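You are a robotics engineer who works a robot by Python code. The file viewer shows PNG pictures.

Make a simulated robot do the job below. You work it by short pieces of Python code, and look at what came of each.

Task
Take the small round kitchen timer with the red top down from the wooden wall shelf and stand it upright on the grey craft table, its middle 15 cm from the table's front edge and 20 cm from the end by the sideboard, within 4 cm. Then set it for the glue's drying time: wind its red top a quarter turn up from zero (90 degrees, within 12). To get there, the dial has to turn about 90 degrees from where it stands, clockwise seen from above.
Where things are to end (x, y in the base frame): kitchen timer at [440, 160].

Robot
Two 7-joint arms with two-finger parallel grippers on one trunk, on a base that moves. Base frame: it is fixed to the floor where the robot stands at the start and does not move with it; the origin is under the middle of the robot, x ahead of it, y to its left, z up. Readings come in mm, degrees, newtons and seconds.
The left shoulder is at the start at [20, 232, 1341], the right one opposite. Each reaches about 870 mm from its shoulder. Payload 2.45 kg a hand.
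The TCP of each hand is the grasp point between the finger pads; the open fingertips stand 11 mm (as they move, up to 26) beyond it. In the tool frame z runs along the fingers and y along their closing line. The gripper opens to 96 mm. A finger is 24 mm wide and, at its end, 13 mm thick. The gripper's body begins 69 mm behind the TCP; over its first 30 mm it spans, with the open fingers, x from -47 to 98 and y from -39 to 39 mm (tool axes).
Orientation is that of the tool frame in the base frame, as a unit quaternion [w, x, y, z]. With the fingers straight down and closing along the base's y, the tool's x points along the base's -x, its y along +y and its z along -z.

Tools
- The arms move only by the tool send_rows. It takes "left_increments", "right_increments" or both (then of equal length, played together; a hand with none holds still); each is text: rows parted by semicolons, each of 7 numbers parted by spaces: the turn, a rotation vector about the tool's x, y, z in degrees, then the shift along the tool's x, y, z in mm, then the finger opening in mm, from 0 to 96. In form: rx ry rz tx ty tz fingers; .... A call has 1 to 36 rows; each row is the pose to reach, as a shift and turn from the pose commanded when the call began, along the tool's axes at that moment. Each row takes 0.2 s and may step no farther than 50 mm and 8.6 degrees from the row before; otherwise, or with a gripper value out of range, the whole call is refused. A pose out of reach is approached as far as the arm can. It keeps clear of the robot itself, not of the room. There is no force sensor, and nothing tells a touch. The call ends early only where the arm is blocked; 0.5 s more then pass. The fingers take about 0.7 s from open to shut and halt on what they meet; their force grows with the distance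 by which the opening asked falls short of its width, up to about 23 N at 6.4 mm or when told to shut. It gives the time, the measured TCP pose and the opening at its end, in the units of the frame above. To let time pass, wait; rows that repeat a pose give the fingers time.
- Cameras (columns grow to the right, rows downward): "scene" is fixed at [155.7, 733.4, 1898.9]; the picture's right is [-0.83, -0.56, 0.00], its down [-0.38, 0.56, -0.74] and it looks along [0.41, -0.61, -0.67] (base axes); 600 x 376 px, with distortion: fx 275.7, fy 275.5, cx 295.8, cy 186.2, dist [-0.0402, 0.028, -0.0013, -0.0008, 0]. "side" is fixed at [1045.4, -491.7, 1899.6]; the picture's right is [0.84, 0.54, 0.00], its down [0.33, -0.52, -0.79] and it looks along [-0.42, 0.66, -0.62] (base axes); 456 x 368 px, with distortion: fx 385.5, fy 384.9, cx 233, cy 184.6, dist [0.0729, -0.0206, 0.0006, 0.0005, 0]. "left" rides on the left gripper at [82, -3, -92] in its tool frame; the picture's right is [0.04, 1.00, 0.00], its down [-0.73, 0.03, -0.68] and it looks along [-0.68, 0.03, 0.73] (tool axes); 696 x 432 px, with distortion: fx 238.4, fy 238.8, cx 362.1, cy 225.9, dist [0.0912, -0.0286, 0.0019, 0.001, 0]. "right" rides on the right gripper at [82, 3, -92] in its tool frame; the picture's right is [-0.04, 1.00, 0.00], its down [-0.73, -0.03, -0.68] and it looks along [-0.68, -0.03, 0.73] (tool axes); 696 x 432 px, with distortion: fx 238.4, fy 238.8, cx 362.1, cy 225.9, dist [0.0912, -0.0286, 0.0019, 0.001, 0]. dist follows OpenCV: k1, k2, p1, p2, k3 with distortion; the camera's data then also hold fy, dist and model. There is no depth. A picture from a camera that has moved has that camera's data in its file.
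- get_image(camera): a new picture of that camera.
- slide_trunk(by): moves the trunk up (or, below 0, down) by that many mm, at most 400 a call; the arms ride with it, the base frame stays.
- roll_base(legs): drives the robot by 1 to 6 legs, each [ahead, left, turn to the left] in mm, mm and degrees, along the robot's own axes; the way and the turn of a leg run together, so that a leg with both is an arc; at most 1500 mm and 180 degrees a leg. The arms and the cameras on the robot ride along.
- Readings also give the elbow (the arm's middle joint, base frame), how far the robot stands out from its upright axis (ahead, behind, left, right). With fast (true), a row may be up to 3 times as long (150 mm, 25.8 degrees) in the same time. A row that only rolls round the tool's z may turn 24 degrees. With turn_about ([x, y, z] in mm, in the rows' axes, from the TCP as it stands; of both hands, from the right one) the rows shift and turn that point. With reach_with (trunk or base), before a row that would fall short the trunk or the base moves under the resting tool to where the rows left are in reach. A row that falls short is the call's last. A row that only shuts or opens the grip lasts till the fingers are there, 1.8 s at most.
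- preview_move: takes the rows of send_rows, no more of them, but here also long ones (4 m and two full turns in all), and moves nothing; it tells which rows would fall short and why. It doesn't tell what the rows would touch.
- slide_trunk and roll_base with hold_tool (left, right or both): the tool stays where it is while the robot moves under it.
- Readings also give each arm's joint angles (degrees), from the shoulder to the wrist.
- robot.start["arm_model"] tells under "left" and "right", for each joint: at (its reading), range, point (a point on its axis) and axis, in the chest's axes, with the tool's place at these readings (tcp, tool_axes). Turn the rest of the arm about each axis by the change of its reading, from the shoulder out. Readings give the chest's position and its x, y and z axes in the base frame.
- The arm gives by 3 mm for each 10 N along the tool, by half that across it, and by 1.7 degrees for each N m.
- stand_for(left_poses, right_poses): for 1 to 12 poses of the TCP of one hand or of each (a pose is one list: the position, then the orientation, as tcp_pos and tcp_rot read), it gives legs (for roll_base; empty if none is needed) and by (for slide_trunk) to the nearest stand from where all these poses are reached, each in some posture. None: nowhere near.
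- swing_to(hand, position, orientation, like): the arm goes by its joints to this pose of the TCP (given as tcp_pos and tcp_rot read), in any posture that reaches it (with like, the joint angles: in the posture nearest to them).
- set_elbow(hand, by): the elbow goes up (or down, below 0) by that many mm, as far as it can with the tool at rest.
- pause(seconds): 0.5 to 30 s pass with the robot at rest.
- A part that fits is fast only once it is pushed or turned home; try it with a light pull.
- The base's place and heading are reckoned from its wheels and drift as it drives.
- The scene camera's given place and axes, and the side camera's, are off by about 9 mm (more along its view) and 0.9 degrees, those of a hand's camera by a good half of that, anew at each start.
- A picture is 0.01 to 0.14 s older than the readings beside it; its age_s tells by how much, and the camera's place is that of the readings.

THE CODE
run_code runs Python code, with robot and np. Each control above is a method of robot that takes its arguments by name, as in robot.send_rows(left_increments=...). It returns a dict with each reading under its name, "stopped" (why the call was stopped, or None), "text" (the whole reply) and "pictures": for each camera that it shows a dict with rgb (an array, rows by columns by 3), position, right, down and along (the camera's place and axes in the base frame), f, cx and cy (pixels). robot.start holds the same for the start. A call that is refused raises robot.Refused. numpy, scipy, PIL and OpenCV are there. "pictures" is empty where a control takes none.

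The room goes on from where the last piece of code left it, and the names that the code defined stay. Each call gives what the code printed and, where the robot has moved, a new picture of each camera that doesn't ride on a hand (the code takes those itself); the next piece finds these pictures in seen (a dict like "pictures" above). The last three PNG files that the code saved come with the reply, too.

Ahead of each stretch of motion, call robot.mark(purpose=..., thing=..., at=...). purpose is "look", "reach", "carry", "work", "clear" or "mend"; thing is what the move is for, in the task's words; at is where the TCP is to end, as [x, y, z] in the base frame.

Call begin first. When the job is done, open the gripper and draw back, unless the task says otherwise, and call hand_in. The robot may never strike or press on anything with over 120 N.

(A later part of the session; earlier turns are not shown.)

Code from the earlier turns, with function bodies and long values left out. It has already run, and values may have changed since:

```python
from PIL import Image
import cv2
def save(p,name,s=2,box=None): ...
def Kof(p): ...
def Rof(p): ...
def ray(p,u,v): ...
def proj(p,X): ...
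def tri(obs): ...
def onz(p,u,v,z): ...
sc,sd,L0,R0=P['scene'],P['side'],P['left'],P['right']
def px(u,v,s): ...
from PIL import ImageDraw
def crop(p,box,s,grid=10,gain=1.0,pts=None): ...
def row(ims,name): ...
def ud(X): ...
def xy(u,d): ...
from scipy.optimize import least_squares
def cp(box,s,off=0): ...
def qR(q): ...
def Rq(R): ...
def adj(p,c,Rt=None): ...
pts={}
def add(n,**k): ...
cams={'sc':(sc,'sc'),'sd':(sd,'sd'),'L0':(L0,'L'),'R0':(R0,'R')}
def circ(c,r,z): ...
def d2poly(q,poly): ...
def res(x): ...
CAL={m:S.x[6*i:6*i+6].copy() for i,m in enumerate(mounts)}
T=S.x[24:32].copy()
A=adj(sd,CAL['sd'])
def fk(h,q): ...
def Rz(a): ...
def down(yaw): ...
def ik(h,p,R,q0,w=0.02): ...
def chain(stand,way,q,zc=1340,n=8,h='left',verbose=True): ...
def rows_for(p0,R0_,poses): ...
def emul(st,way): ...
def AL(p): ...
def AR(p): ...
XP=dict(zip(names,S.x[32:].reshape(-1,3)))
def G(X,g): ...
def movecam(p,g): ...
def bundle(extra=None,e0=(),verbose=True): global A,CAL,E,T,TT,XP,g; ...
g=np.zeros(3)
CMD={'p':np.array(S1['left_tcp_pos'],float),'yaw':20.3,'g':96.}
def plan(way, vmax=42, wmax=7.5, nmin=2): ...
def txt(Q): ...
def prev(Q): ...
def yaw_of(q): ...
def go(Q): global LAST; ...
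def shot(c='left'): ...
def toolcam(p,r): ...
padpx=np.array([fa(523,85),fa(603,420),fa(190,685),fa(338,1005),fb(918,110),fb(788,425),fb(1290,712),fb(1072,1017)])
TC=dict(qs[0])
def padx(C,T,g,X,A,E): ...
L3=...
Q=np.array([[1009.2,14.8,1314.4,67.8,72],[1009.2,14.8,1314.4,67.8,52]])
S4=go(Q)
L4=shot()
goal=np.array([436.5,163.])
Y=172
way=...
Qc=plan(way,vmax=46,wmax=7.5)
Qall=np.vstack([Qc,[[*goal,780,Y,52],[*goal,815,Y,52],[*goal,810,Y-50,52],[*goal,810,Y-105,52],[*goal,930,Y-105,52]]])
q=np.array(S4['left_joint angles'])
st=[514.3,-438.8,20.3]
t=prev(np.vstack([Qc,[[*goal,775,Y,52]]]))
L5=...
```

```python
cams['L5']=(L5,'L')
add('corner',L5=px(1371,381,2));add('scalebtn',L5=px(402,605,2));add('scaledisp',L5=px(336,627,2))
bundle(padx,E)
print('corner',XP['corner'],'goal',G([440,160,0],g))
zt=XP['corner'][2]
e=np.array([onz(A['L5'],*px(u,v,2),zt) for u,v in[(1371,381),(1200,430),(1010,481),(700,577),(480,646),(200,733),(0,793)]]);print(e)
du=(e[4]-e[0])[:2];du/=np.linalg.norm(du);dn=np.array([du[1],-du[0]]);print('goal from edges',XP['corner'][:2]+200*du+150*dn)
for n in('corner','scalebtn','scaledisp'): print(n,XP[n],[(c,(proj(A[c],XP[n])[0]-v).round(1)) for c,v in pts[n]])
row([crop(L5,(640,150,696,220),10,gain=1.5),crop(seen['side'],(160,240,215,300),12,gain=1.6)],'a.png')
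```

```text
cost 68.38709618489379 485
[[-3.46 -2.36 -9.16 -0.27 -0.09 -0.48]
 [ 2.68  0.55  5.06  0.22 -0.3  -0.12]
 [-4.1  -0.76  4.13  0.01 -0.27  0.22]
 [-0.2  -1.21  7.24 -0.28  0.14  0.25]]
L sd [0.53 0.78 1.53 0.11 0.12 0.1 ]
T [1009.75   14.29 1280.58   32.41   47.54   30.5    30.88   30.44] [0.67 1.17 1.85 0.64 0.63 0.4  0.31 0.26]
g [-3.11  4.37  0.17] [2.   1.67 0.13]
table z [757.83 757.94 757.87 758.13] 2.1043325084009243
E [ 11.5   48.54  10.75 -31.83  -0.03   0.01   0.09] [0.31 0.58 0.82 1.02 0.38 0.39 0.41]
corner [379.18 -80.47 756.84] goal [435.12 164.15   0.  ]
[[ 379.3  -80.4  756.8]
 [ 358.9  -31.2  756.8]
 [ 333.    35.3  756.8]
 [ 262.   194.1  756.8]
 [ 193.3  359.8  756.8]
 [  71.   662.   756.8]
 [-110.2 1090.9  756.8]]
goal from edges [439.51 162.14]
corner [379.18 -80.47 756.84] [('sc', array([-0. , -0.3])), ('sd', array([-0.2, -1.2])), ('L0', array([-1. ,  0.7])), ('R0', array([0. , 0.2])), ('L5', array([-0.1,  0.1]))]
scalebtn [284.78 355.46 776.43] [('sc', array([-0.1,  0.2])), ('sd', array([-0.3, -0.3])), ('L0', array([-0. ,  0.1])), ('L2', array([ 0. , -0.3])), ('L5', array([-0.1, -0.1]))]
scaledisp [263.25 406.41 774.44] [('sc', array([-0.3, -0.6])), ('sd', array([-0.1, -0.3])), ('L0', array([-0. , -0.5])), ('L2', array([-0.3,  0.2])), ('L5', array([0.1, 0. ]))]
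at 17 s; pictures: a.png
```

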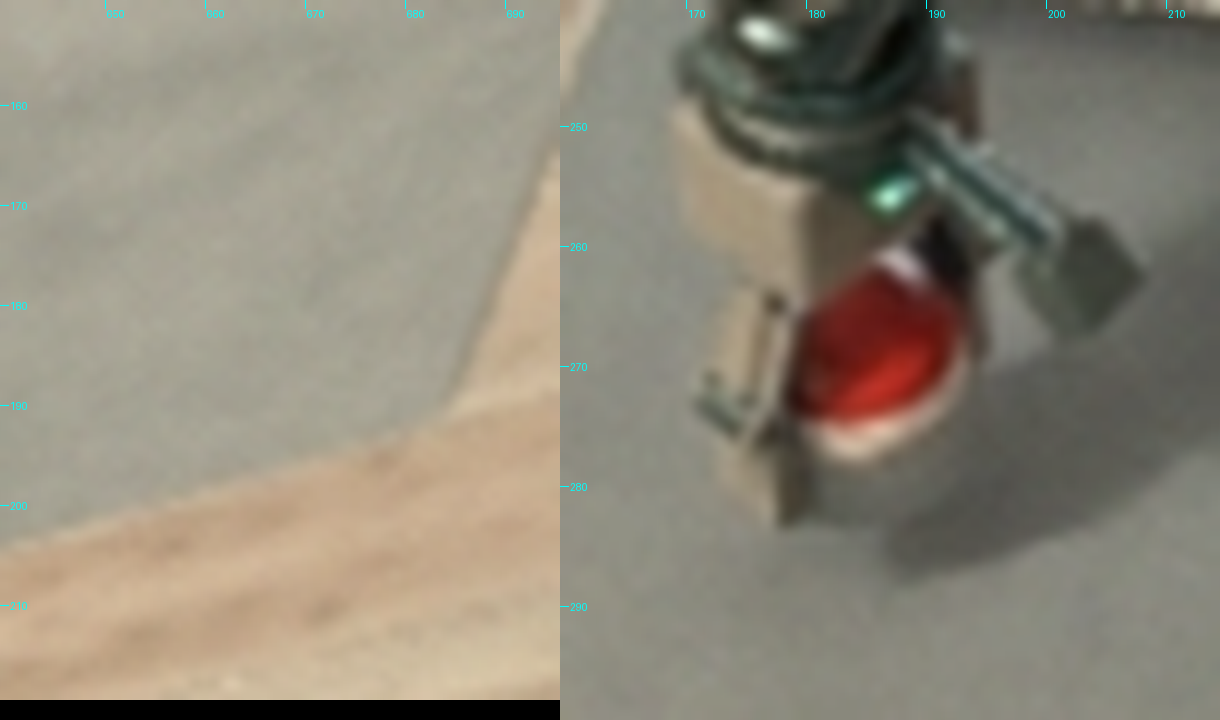

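```python
CMD['p']=CMD['p']+[-1.0,-2.2,0.5];CMD['yaw']=172.1;Y=172.1
goal=np.array([437.5,163.])
Q=np.array([[436.5,162,821,Y,52],[*goal,807,Y,52],[*goal,797,Y,52],[*goal,792,Y,52],[*goal,789,Y,52]])
S6=go(Q);L6=shot()
crop(L6,(200,70,540,340),4,gain=1.6,grid=20).save('b.png')
```

```text
t 18.6 stopped None tcp [436.2, 162.2, 794.7] err [-1.3 -0.8  5.7] yaw 172.2 zaxis [ -0.2   0.1 -57.3] grip 61.1
q [57.7, 87.8, -130.3, 91.3, -98.9, 17.6, -17.4] elbow [348.0, 115.7, 1307.5]
at 19 s; pictures: scene, side, b.png
```

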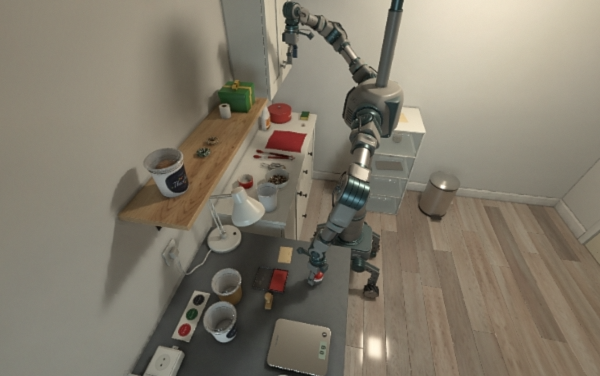

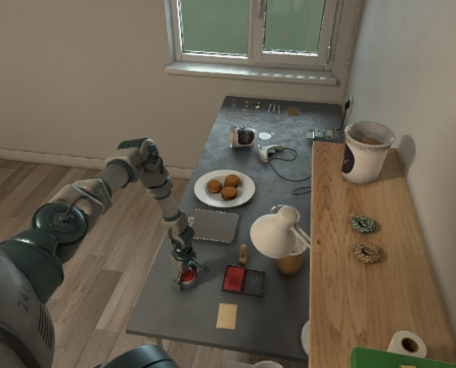

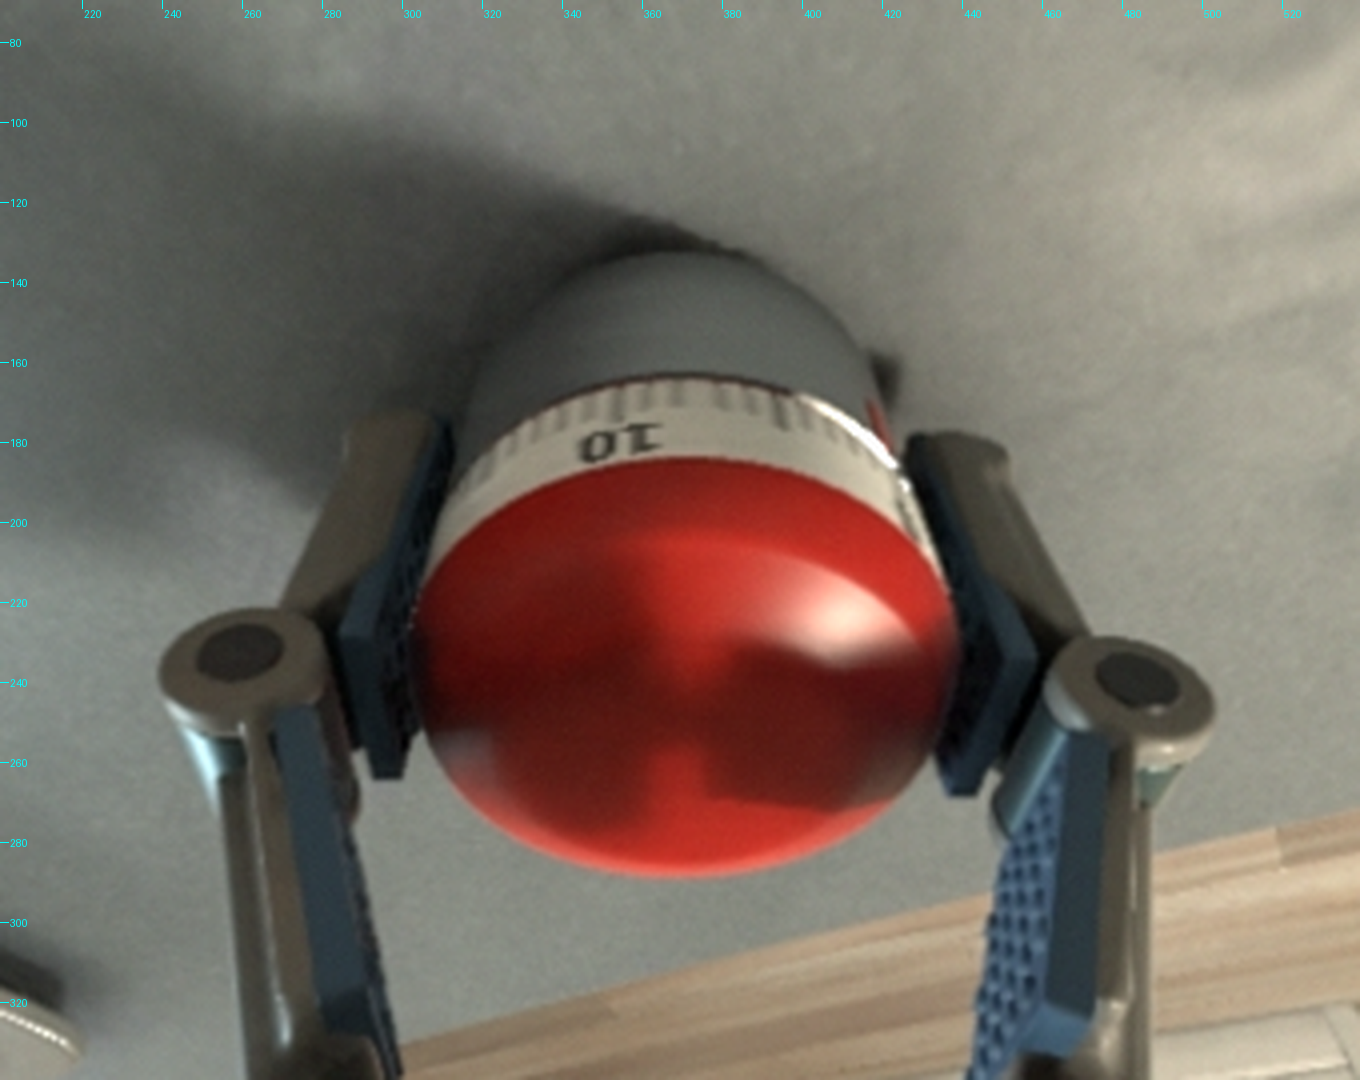

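```python
TCa=adj(TC,CAL['L'])
def edge_rw(p,c0,z2):
    # red/white boundary found along rays across the predicted ring (tool frame)
    im=p['rgb'].astype(float);rd=(im[...,0]-im[...,1])/(im.sum(2)+20);out=[]
    from scipy.ndimage import map_coordinates as mc
    for a in np.radians(np.arange(-50,51,10)):
        zz=np.linspace(z2+5,z2-5,41);X=np.c_[np.full(41,c0[0]+30.5*np.cos(a)),np.full(41,c0[1]+30.5*np.sin(a)),zz]
        q=proj(TCa,X);v=mc(rd,[q[:,1],q[:,0]],order=1);m=(np.median(v[:8])+np.median(v[-8:]))/2
        i=np.argmax(v>m)
        if 0<i: out.append(q[i-1]+(q[i]-q[i-1])*(m-v[i-1])/(v[i]-v[i-1]))
    return np.array(out)
def fit_xy(p,zfoot,c0=(0,0)):
    z2=zfoot-T[4];e=edge_rw(p,c0,z2)
    s=least_squares(lambda x:d2poly(e,proj(TCa,circ(x,T[7],z2))),c0,loss='soft_l1');return s.x,np.abs(s.fun).mean()
print('L3',fit_xy(L3,33.8),'L4',fit_xy(L4,33.6),'L5',fit_xy(L5,33.6),'L6',fit_xy(L6,33.4))
h_=cp((200,70),4)
pp=np.array([h_(373,636),h_(402,777),h_(1003,660),h_(950,795)])
s=least_squares(lambda x:(proj(TCa,[[x[3]+E[0],x[2]-x[0],x[1]],[x[3]-E[0],x[2]-x[0],x[1]],[x[3]+E[0],x[2]+x[0],x[1]],[x[3]-E[0],x[2]+x[0],x[1]]])-pp).ravel(),[31,-22,0,0]);print('pad base half gap,z,y,x',s.x,'tip',s.x[1]-E[3]+11,s.fun)
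pp=padpx[[2,3,6,7]]
s=least_squares(lambda x:(proj(TCa,[[x[3]+E[0],x[2]-x[0],x[1]],[x[3]-E[0],x[2]-x[0],x[1]],[x[3]+E[0],x[2]+x[0],x[1]],[x[3]-E[0],x[2]+x[0],x[1]]])-pp).ravel(),[48,-32,0,0]);print('open',s.x)
for zz in (20,22,24): print(zz,proj(TCa,[[E[0],-31,zz],[E[0],31,zz]]).ravel(), h_(452,418),h_(908,437))
```

```text
L3 (array([ 0.54, -1.75]), np.float64(0.6046585187951637)) L4 (array([-0.16,  0.23]), np.float64(0.04689586957426853)) L5 (array([-0.06,  0.19]), np.float64(0.10078914319079459)) L6 (array([-0.41, -0.  ]), np.float64(0.09255371769477967))
pad base half gap,z,y,x [ 32.93 -17.26   0.35  -2.72] tip 25.571277439135077 [ 0.06  0.42 -0.09  0.13  0.39 -0.29 -0.43 -0.29]
open [ 50.19 -30.23   0.22  -1.84]
20 [310.24 175.8  428.53 180.44] (312.5, 174.0) (426.5, 178.75)
22 [310.83 173.79 427.77 178.41] (312.5, 174.0) (426.5, 178.75)
24 [311.41 171.82 427.03 176.41] (312.5, 174.0) (426.5, 178.75)
at 19 s; pictures: none, as the robot has not moved
```

```python
gx=np.array([437.0,162.7])
robot.mark(purpose="reach",thing="red top of the kitchen timer",at=[437,163,821])
Q=np.array([[*gx,794.2,Y,52],[*gx,794.2,Y,78],[*gx,803,Y,78],[*gx,815,Y,78],[*gx,820.7,Y,78]])
S7=go(Q);L7=shot()
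zfoot=S7['left_tcp_pos'][2]-761.3;c7=fit_xy(L7,zfoot);print(zfoot,c7)
crop(L7,(230,70,510,300),5,gain=1.6,grid=20,pts=[(proj(TCa,circ(c7[0],T[5+k],zfoot-[0,T[3],T[4]][k]))[::3],(0,255,0)) for k in range(3)]).save('b.png')
print(prev(np.array([[*gx,816,Y,50],[*gx,816,Y-50,50],[*gx,816,Y-100,50]])))
```

```text
t 20.1 stopped None tcp [436.6, 161.4, 822.4] err [-0.4 -1.3  1.7] yaw 172.2 zaxis [ -0.2  -0.1 -57.3] grip 78.1
q [59.5, 93.6, -127.0, 96.3, -100.5, 22.9, -19.1] elbow [324.4, 106.3, 1326.3]
61.10000000000002 (array([-0.56, -0.02]), np.float64(0.19382159070800303))
every row is in reach
at 20 s; pictures: scene, side, b.png
```

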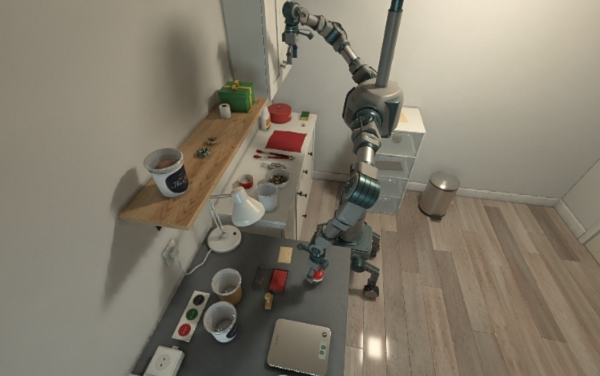

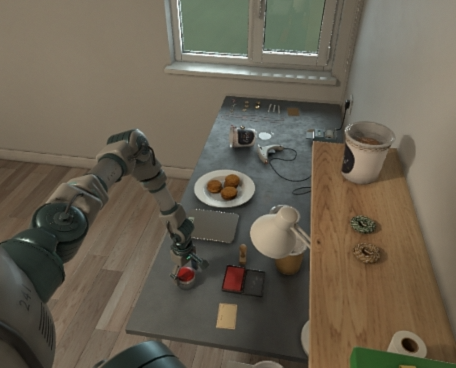

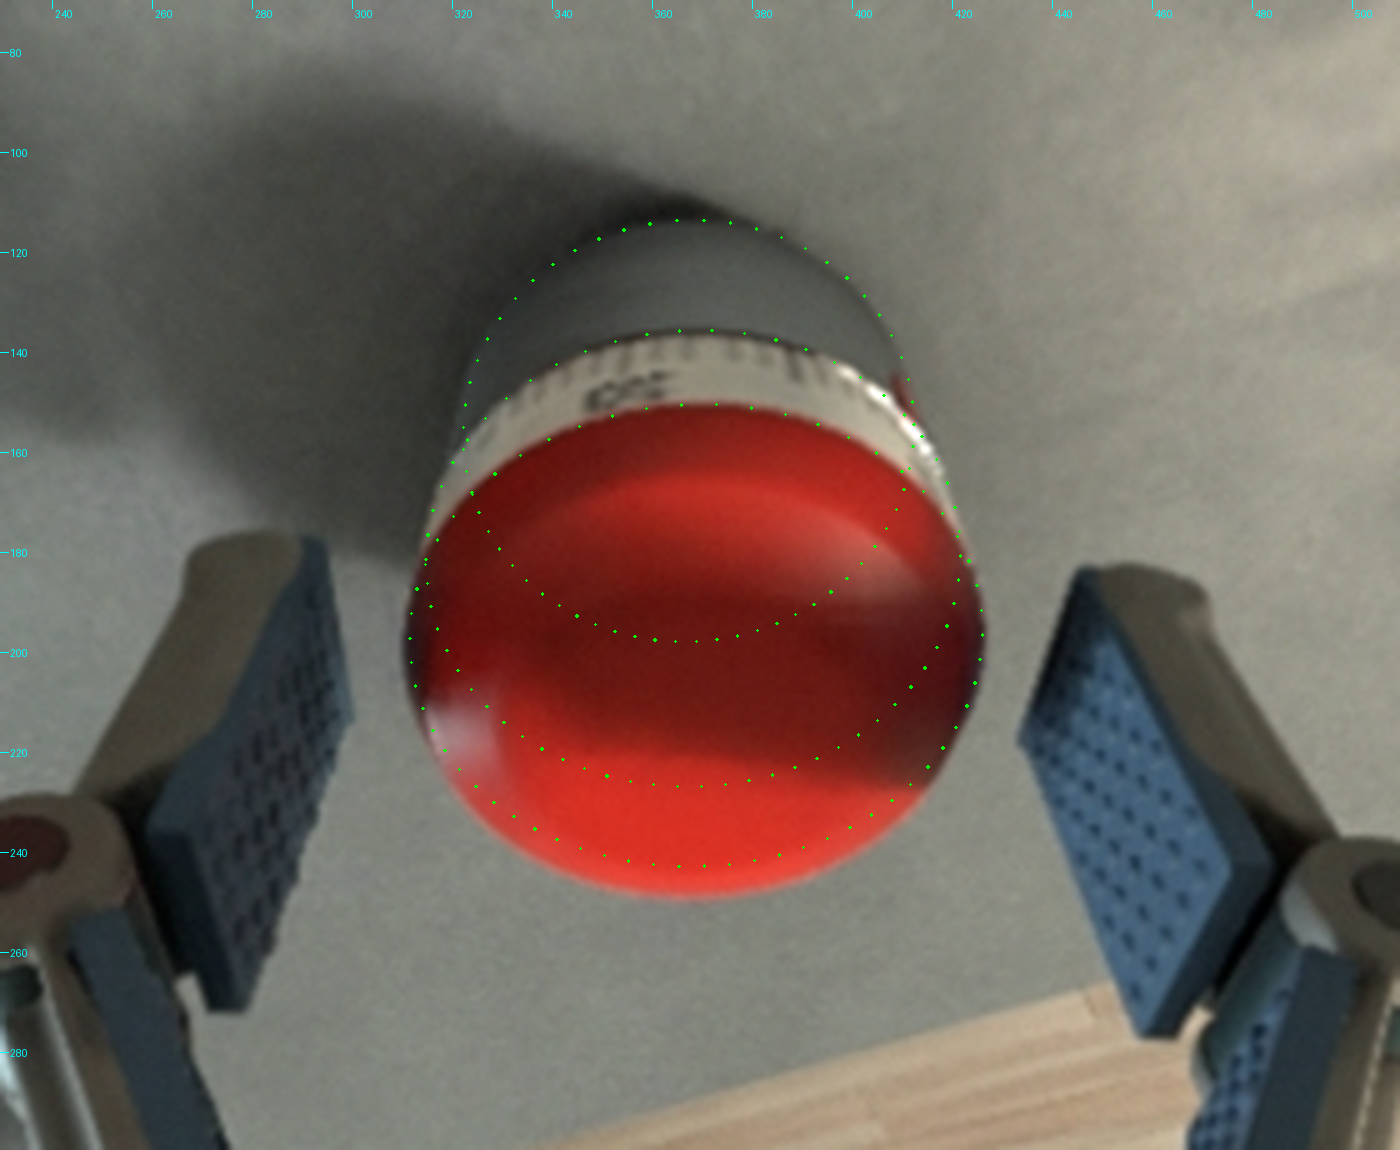

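```python
robot.mark(purpose="work",thing="red top of the kitchen timer",at=[437,163,820])
gx=np.array([436.6,162.8])
S8=go(np.array([[*gx,819.8,Y,72],[*gx,819.8,Y,50],[*gx,815.8,Y,50]]))
L8=shot()
print(fit_xy(L8,S8['left_tcp_pos'][2]-761.3))
ims=[crop(L8,(270,90,470,280),4,gain=1.6,grid=20)]
if 57<S8['left_grip_width']<64:
    Q=plan([([*gx,815.8],Y-91,50)],wmax=8.4)
    S9=go(Q);L9=shot();ims.append(crop(L9,(270,90,470,280),4,gain=1.6,grid=20))
row(ims,'b.png')
```

```text
t 21.5 stopped None tcp [435.2, 161.3, 821.5] err [-1.4 -1.5  5.7] yaw 172.2 zaxis [ -0.2  -0.1 -57.3] grip 61.3
q [59.2, 93.1, -127.1, 95.6, -99.4, 22.5, -20.0] elbow [329.8, 107.5, 1322.8]
(array([-0.23,  0.21]), np.float64(0.0925599576032261))
t 24.5 stopped None tcp [437.1, 161.9, 821.9] err [ 0.5 -0.9  6.1] yaw 81.5 zaxis [ -0.2  -0.1 -57.3] grip 61.3
q [52.9, 92.9, -121.2, 95.6, -99.3, 22.0, -110.5] elbow [330.4, 108.9, 1324.4]
at 24 s; pictures: scene, side, b.png
```

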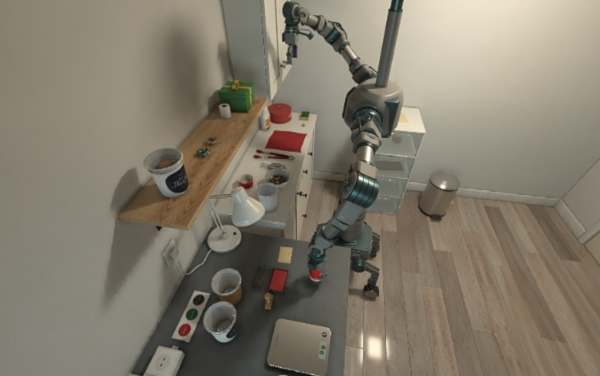

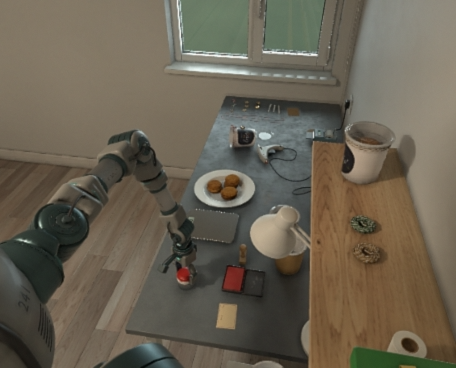

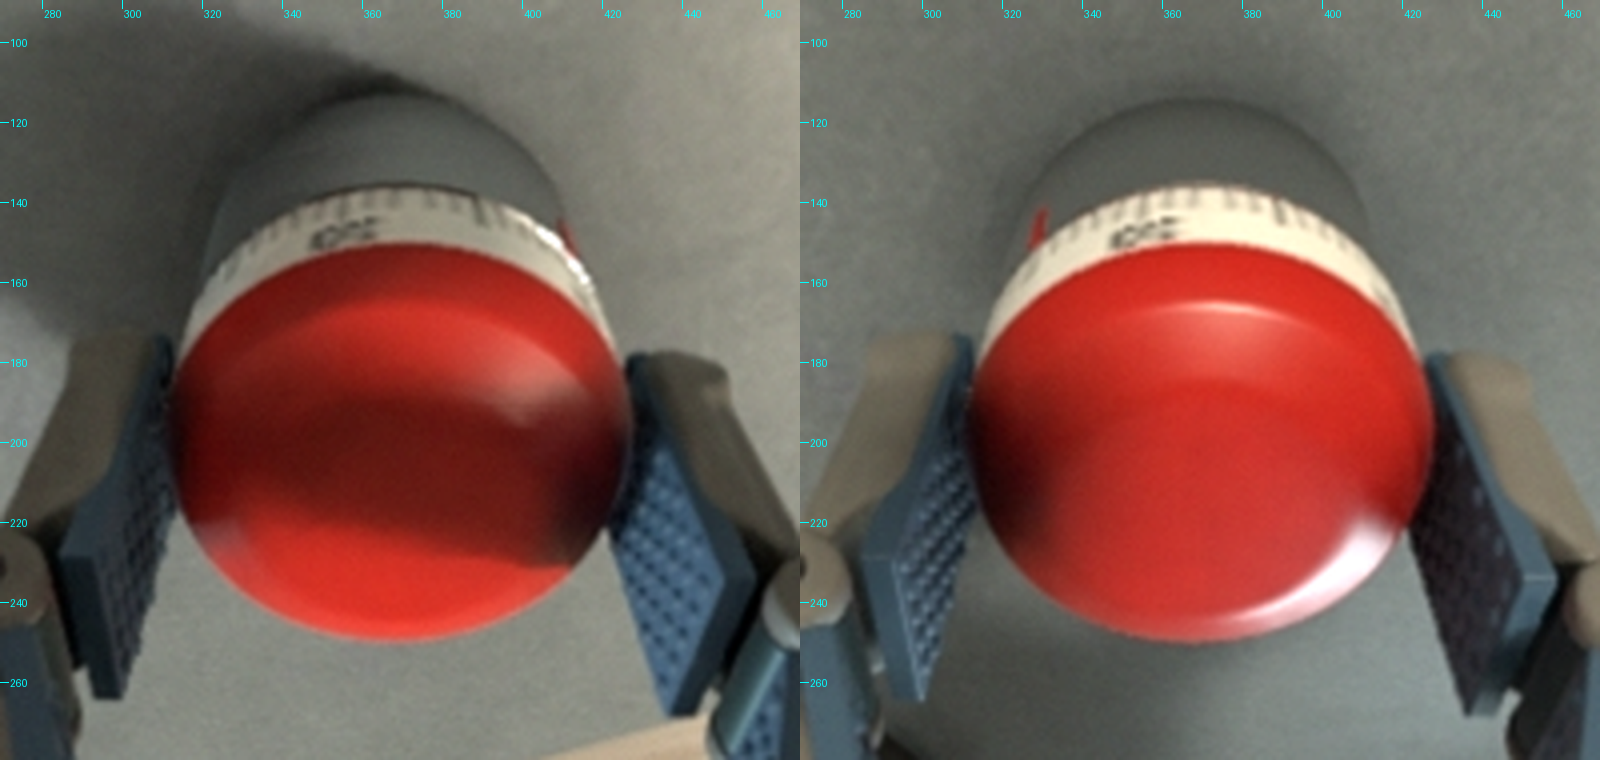

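```python
def unwrap(p,zfoot,cam=None,c=None,amax=70):
    cam=cam or TCa
    if c is None: c=fit_xy(p,zfoot)[0]
    aa=np.radians(np.arange(-amax,amax+.01,.1));hh=np.arange(54,15,-.2)
    Aa,H=np.meshgrid(aa,hh);X=np.c_[c[0]+30.8*np.cos(Aa.ravel()),c[1]+30.8*np.sin(Aa.ravel()),zfoot-H.ravel()]
    q=proj(cam,X).astype(np.float32).reshape(*Aa.shape,2)
    im=cv2.remap(p['rgb'],q[...,0],q[...,1],cv2.INTER_CUBIC)
    f=im.astype(float);band=(hh>22)&(hh<29);rd=(f[band,:,0]-f[band,:,1]).mean(0);rd-=np.median(rd);w=np.clip(rd-rd.max()*.4,0,None)
    mk=float((w*np.degrees(aa)).sum()/w.sum())
    I=Image.fromarray(np.clip(f*1.6,0,255).astype(np.uint8)[:,::-1]);d=ImageDraw.Draw(I)
    for a in range(-60,61,10): x=(amax-a)*10;d.line([(x,185),(x,195)],fill=(0,255,255));d.text((x+2,180),str(a),fill=(0,255,255))
    return I,mk
ims=[]
for p,z in[(L4,33.6),(L8,60.3),(L9,60.5)]:
    I,mk=unwrap(p,z);print('mark at',round(mk,1));ims.append(I)
C=Image.new('RGB',(ims[0].width,sum(i.height for i in ims)))
for i,I in enumerate(ims): C.paste(I,(0,i*I.height))
C.save('a.png')
```

```text
mark at 45.2
mark at 46.6
mark at -46.8
at 24 s; pictures: a.png
```

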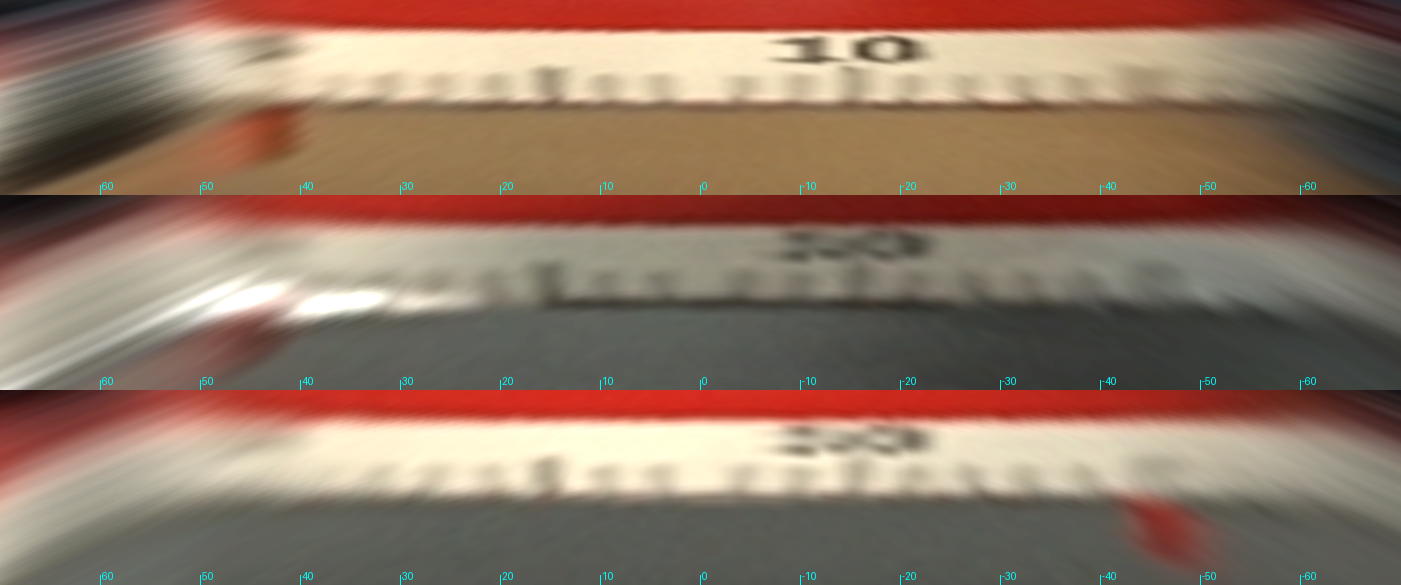

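```python
robot.mark(purpose="clear",thing="kitchen timer",at=[460,70,930])
Y2=CMD['yaw']
S10=go(np.array([[*gx,820,Y2,50],[*gx,820,Y2,90]]));L10=shot()
I,mk=unwrap(L10,S10['left_tcp_pos'][2]-761.3);print('mark at',mk);I.save('a.png')
if abs(mk+46.8)<5:
    Q=plan([([gx[0]+1,gx[1]-2,855],Y2,96),([460,70,930],Y2,96)],vmax=36)
    t=prev(Q);print(t)
    if t.startswith('every'):
        S11=go(Q);L11=shot();save(L11,'b.png',2)
```

```text
t 25.3 stopped None tcp [434.6, 161.6, 820.6] err [-2.  -1.2  0.6] yaw 81.2 zaxis [ -0.3  -0.2 -57.3] grip 89.6
q [52.9, 93.2, -121.1, 96.0, -99.8, 22.2, -110.2] elbow [327.3, 109.0, 1324.8]
mark at -46.24964946164743
every row is in reach
t 27.1 stopped None tcp [459.6, 68.7, 932.1] err [-0.4 -1.3  2.1] yaw 81.4 zaxis [ -0.2  -0.1 -57.3] grip 95.6
q [55.9, 110.8, -111.4, 128.0, -119.6, 42.0, -90.8] elbow [257.3, 66.4, 1386.2]
at 27 s; pictures: scene, side, a.png, b.png
```

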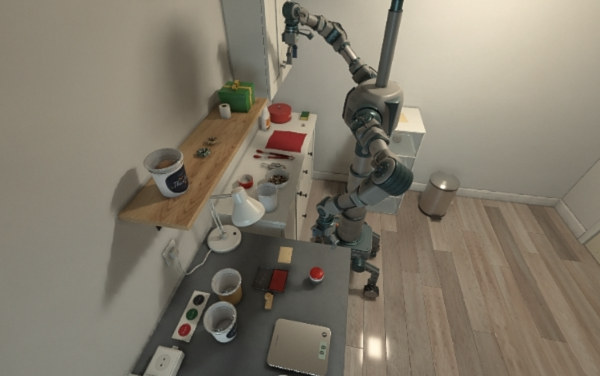

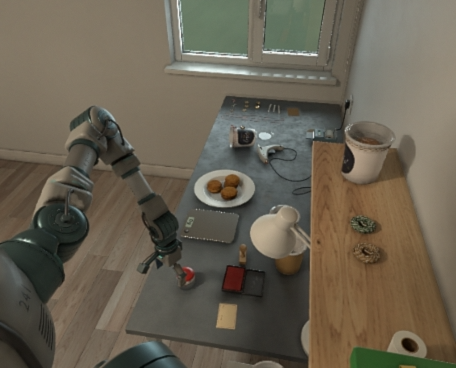

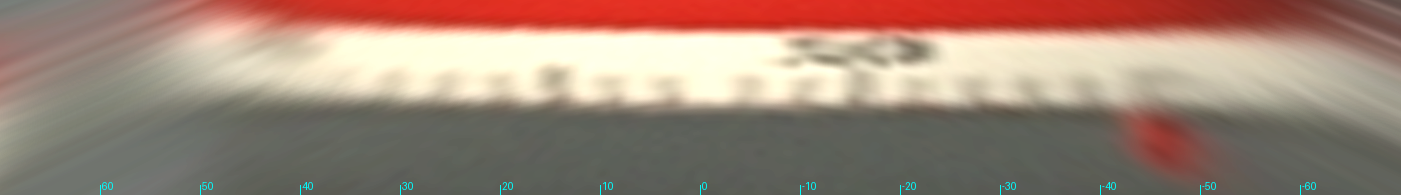

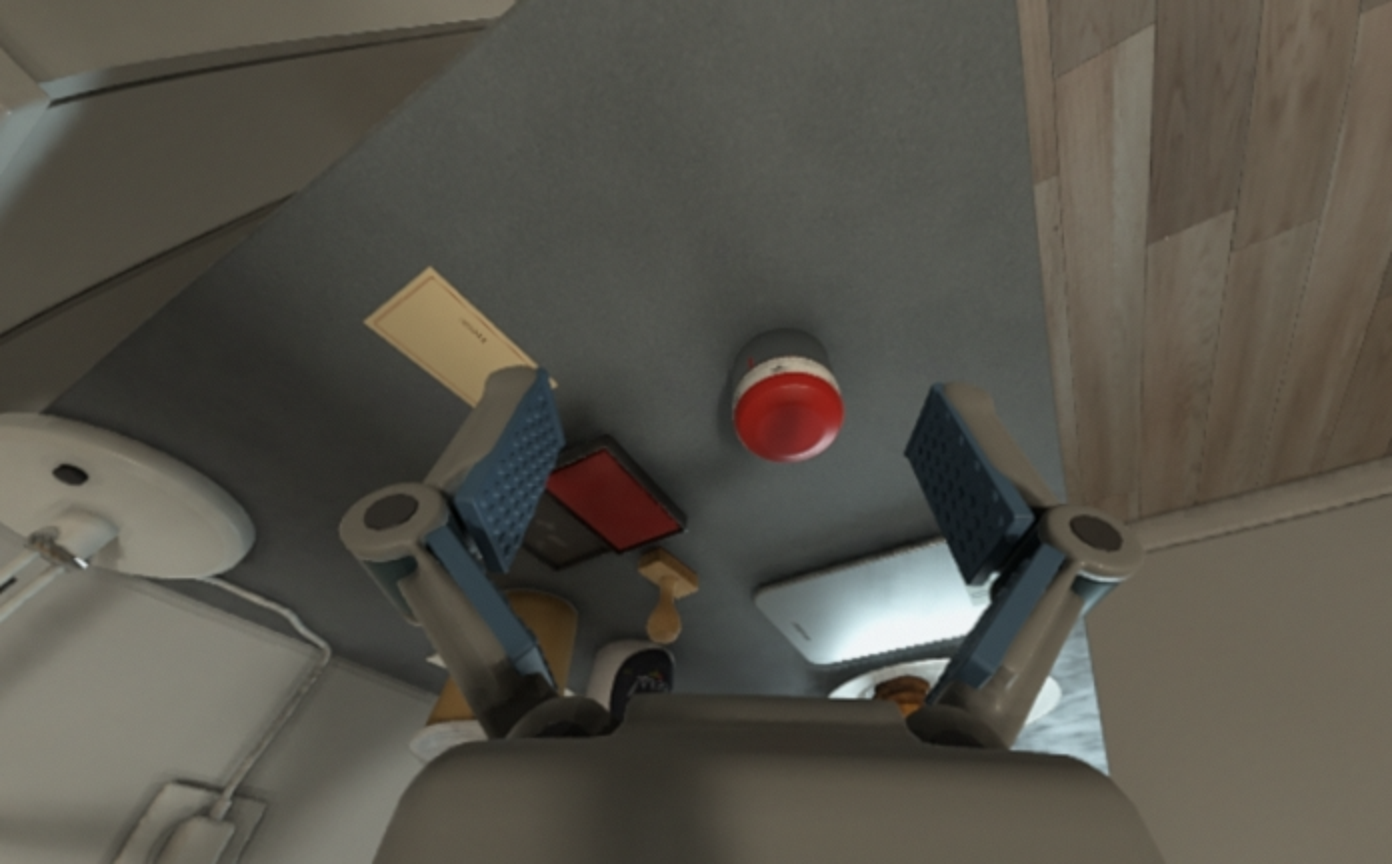

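```python
cam=AL(L11);zt=761.3
ct=onz(cam,*px(789,415,2),zt+51)
fr=np.array([onz(cam,*px(u,v,2),zt) for u,v in[(1016,5),(1034,185),(1064,490)]])[:,:2]
en=np.array([onz(cam,*px(u,v,2),zt) for u,v in[(515,5),(295,193),(50,405)]])[:,:2]
def dl(P_,p): d=P_[-1]-P_[0];d/=np.linalg.norm(d);v=p-P_[0];return abs(d[0]*v[1]-d[1]*v[0])
print('timer',ct,'to front edge',dl(fr,ct[:2]),'to end',dl(en,ct[:2]))
print('scene camera',onz(adj(seen['scene'],CAL['sc']),316.7,272.5,zt+53))
row([crop(L11,(358,155,430,237),9,gain=1.7),crop(sc,(110,70,350,376),2,grid=0),crop(seen['scene'],(110,70,350,376),2,grid=0)],'a.png')
```

```text
timer [436.6 156.9 812.3] to front edge 143.0006556533259 to end 195.57310311906724
scene camera [438.9 157.6 814.3]
at 27 s; pictures: a.png
```

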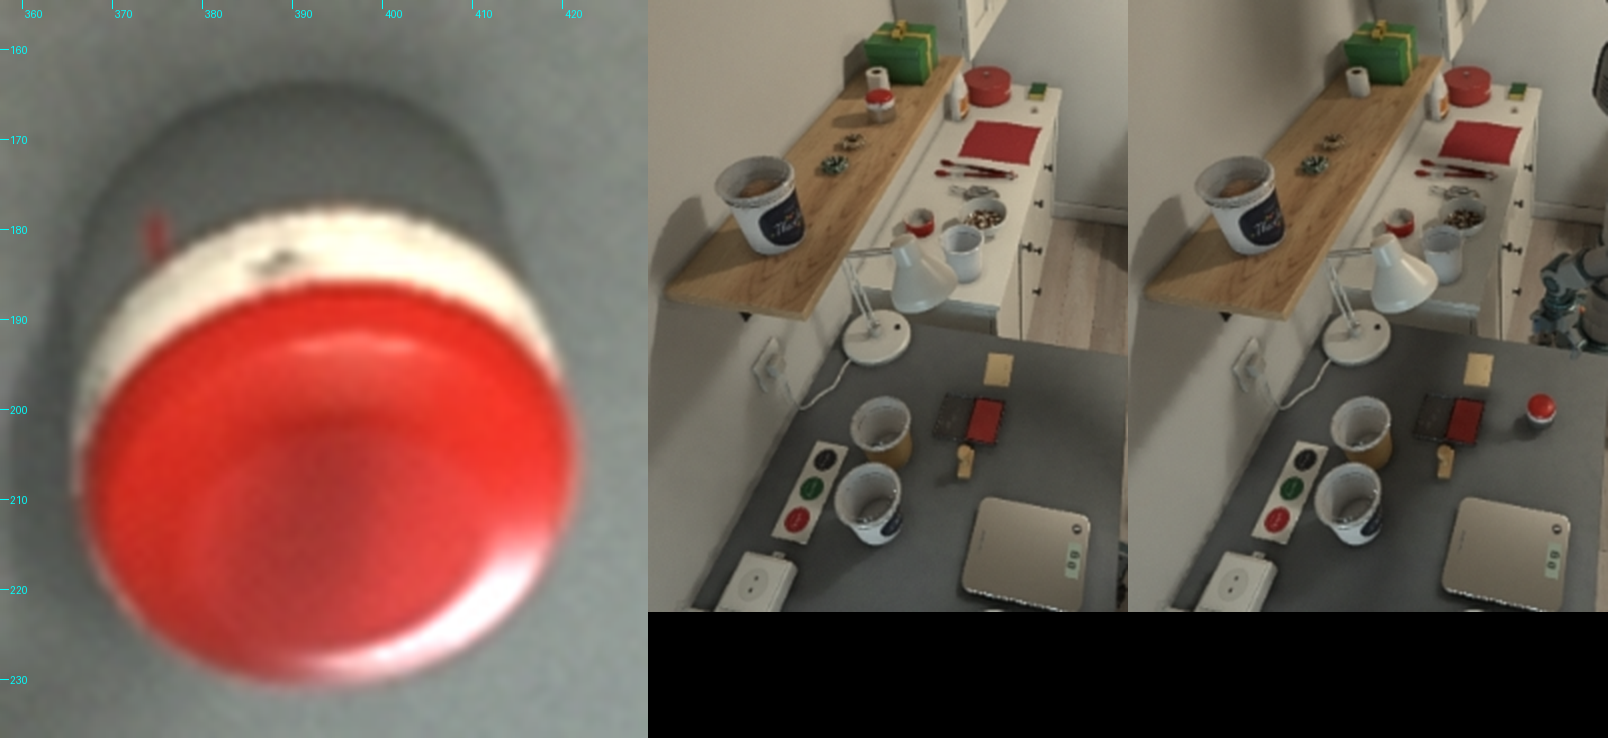

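Request:
hand_in()

```text
Handed in.
```

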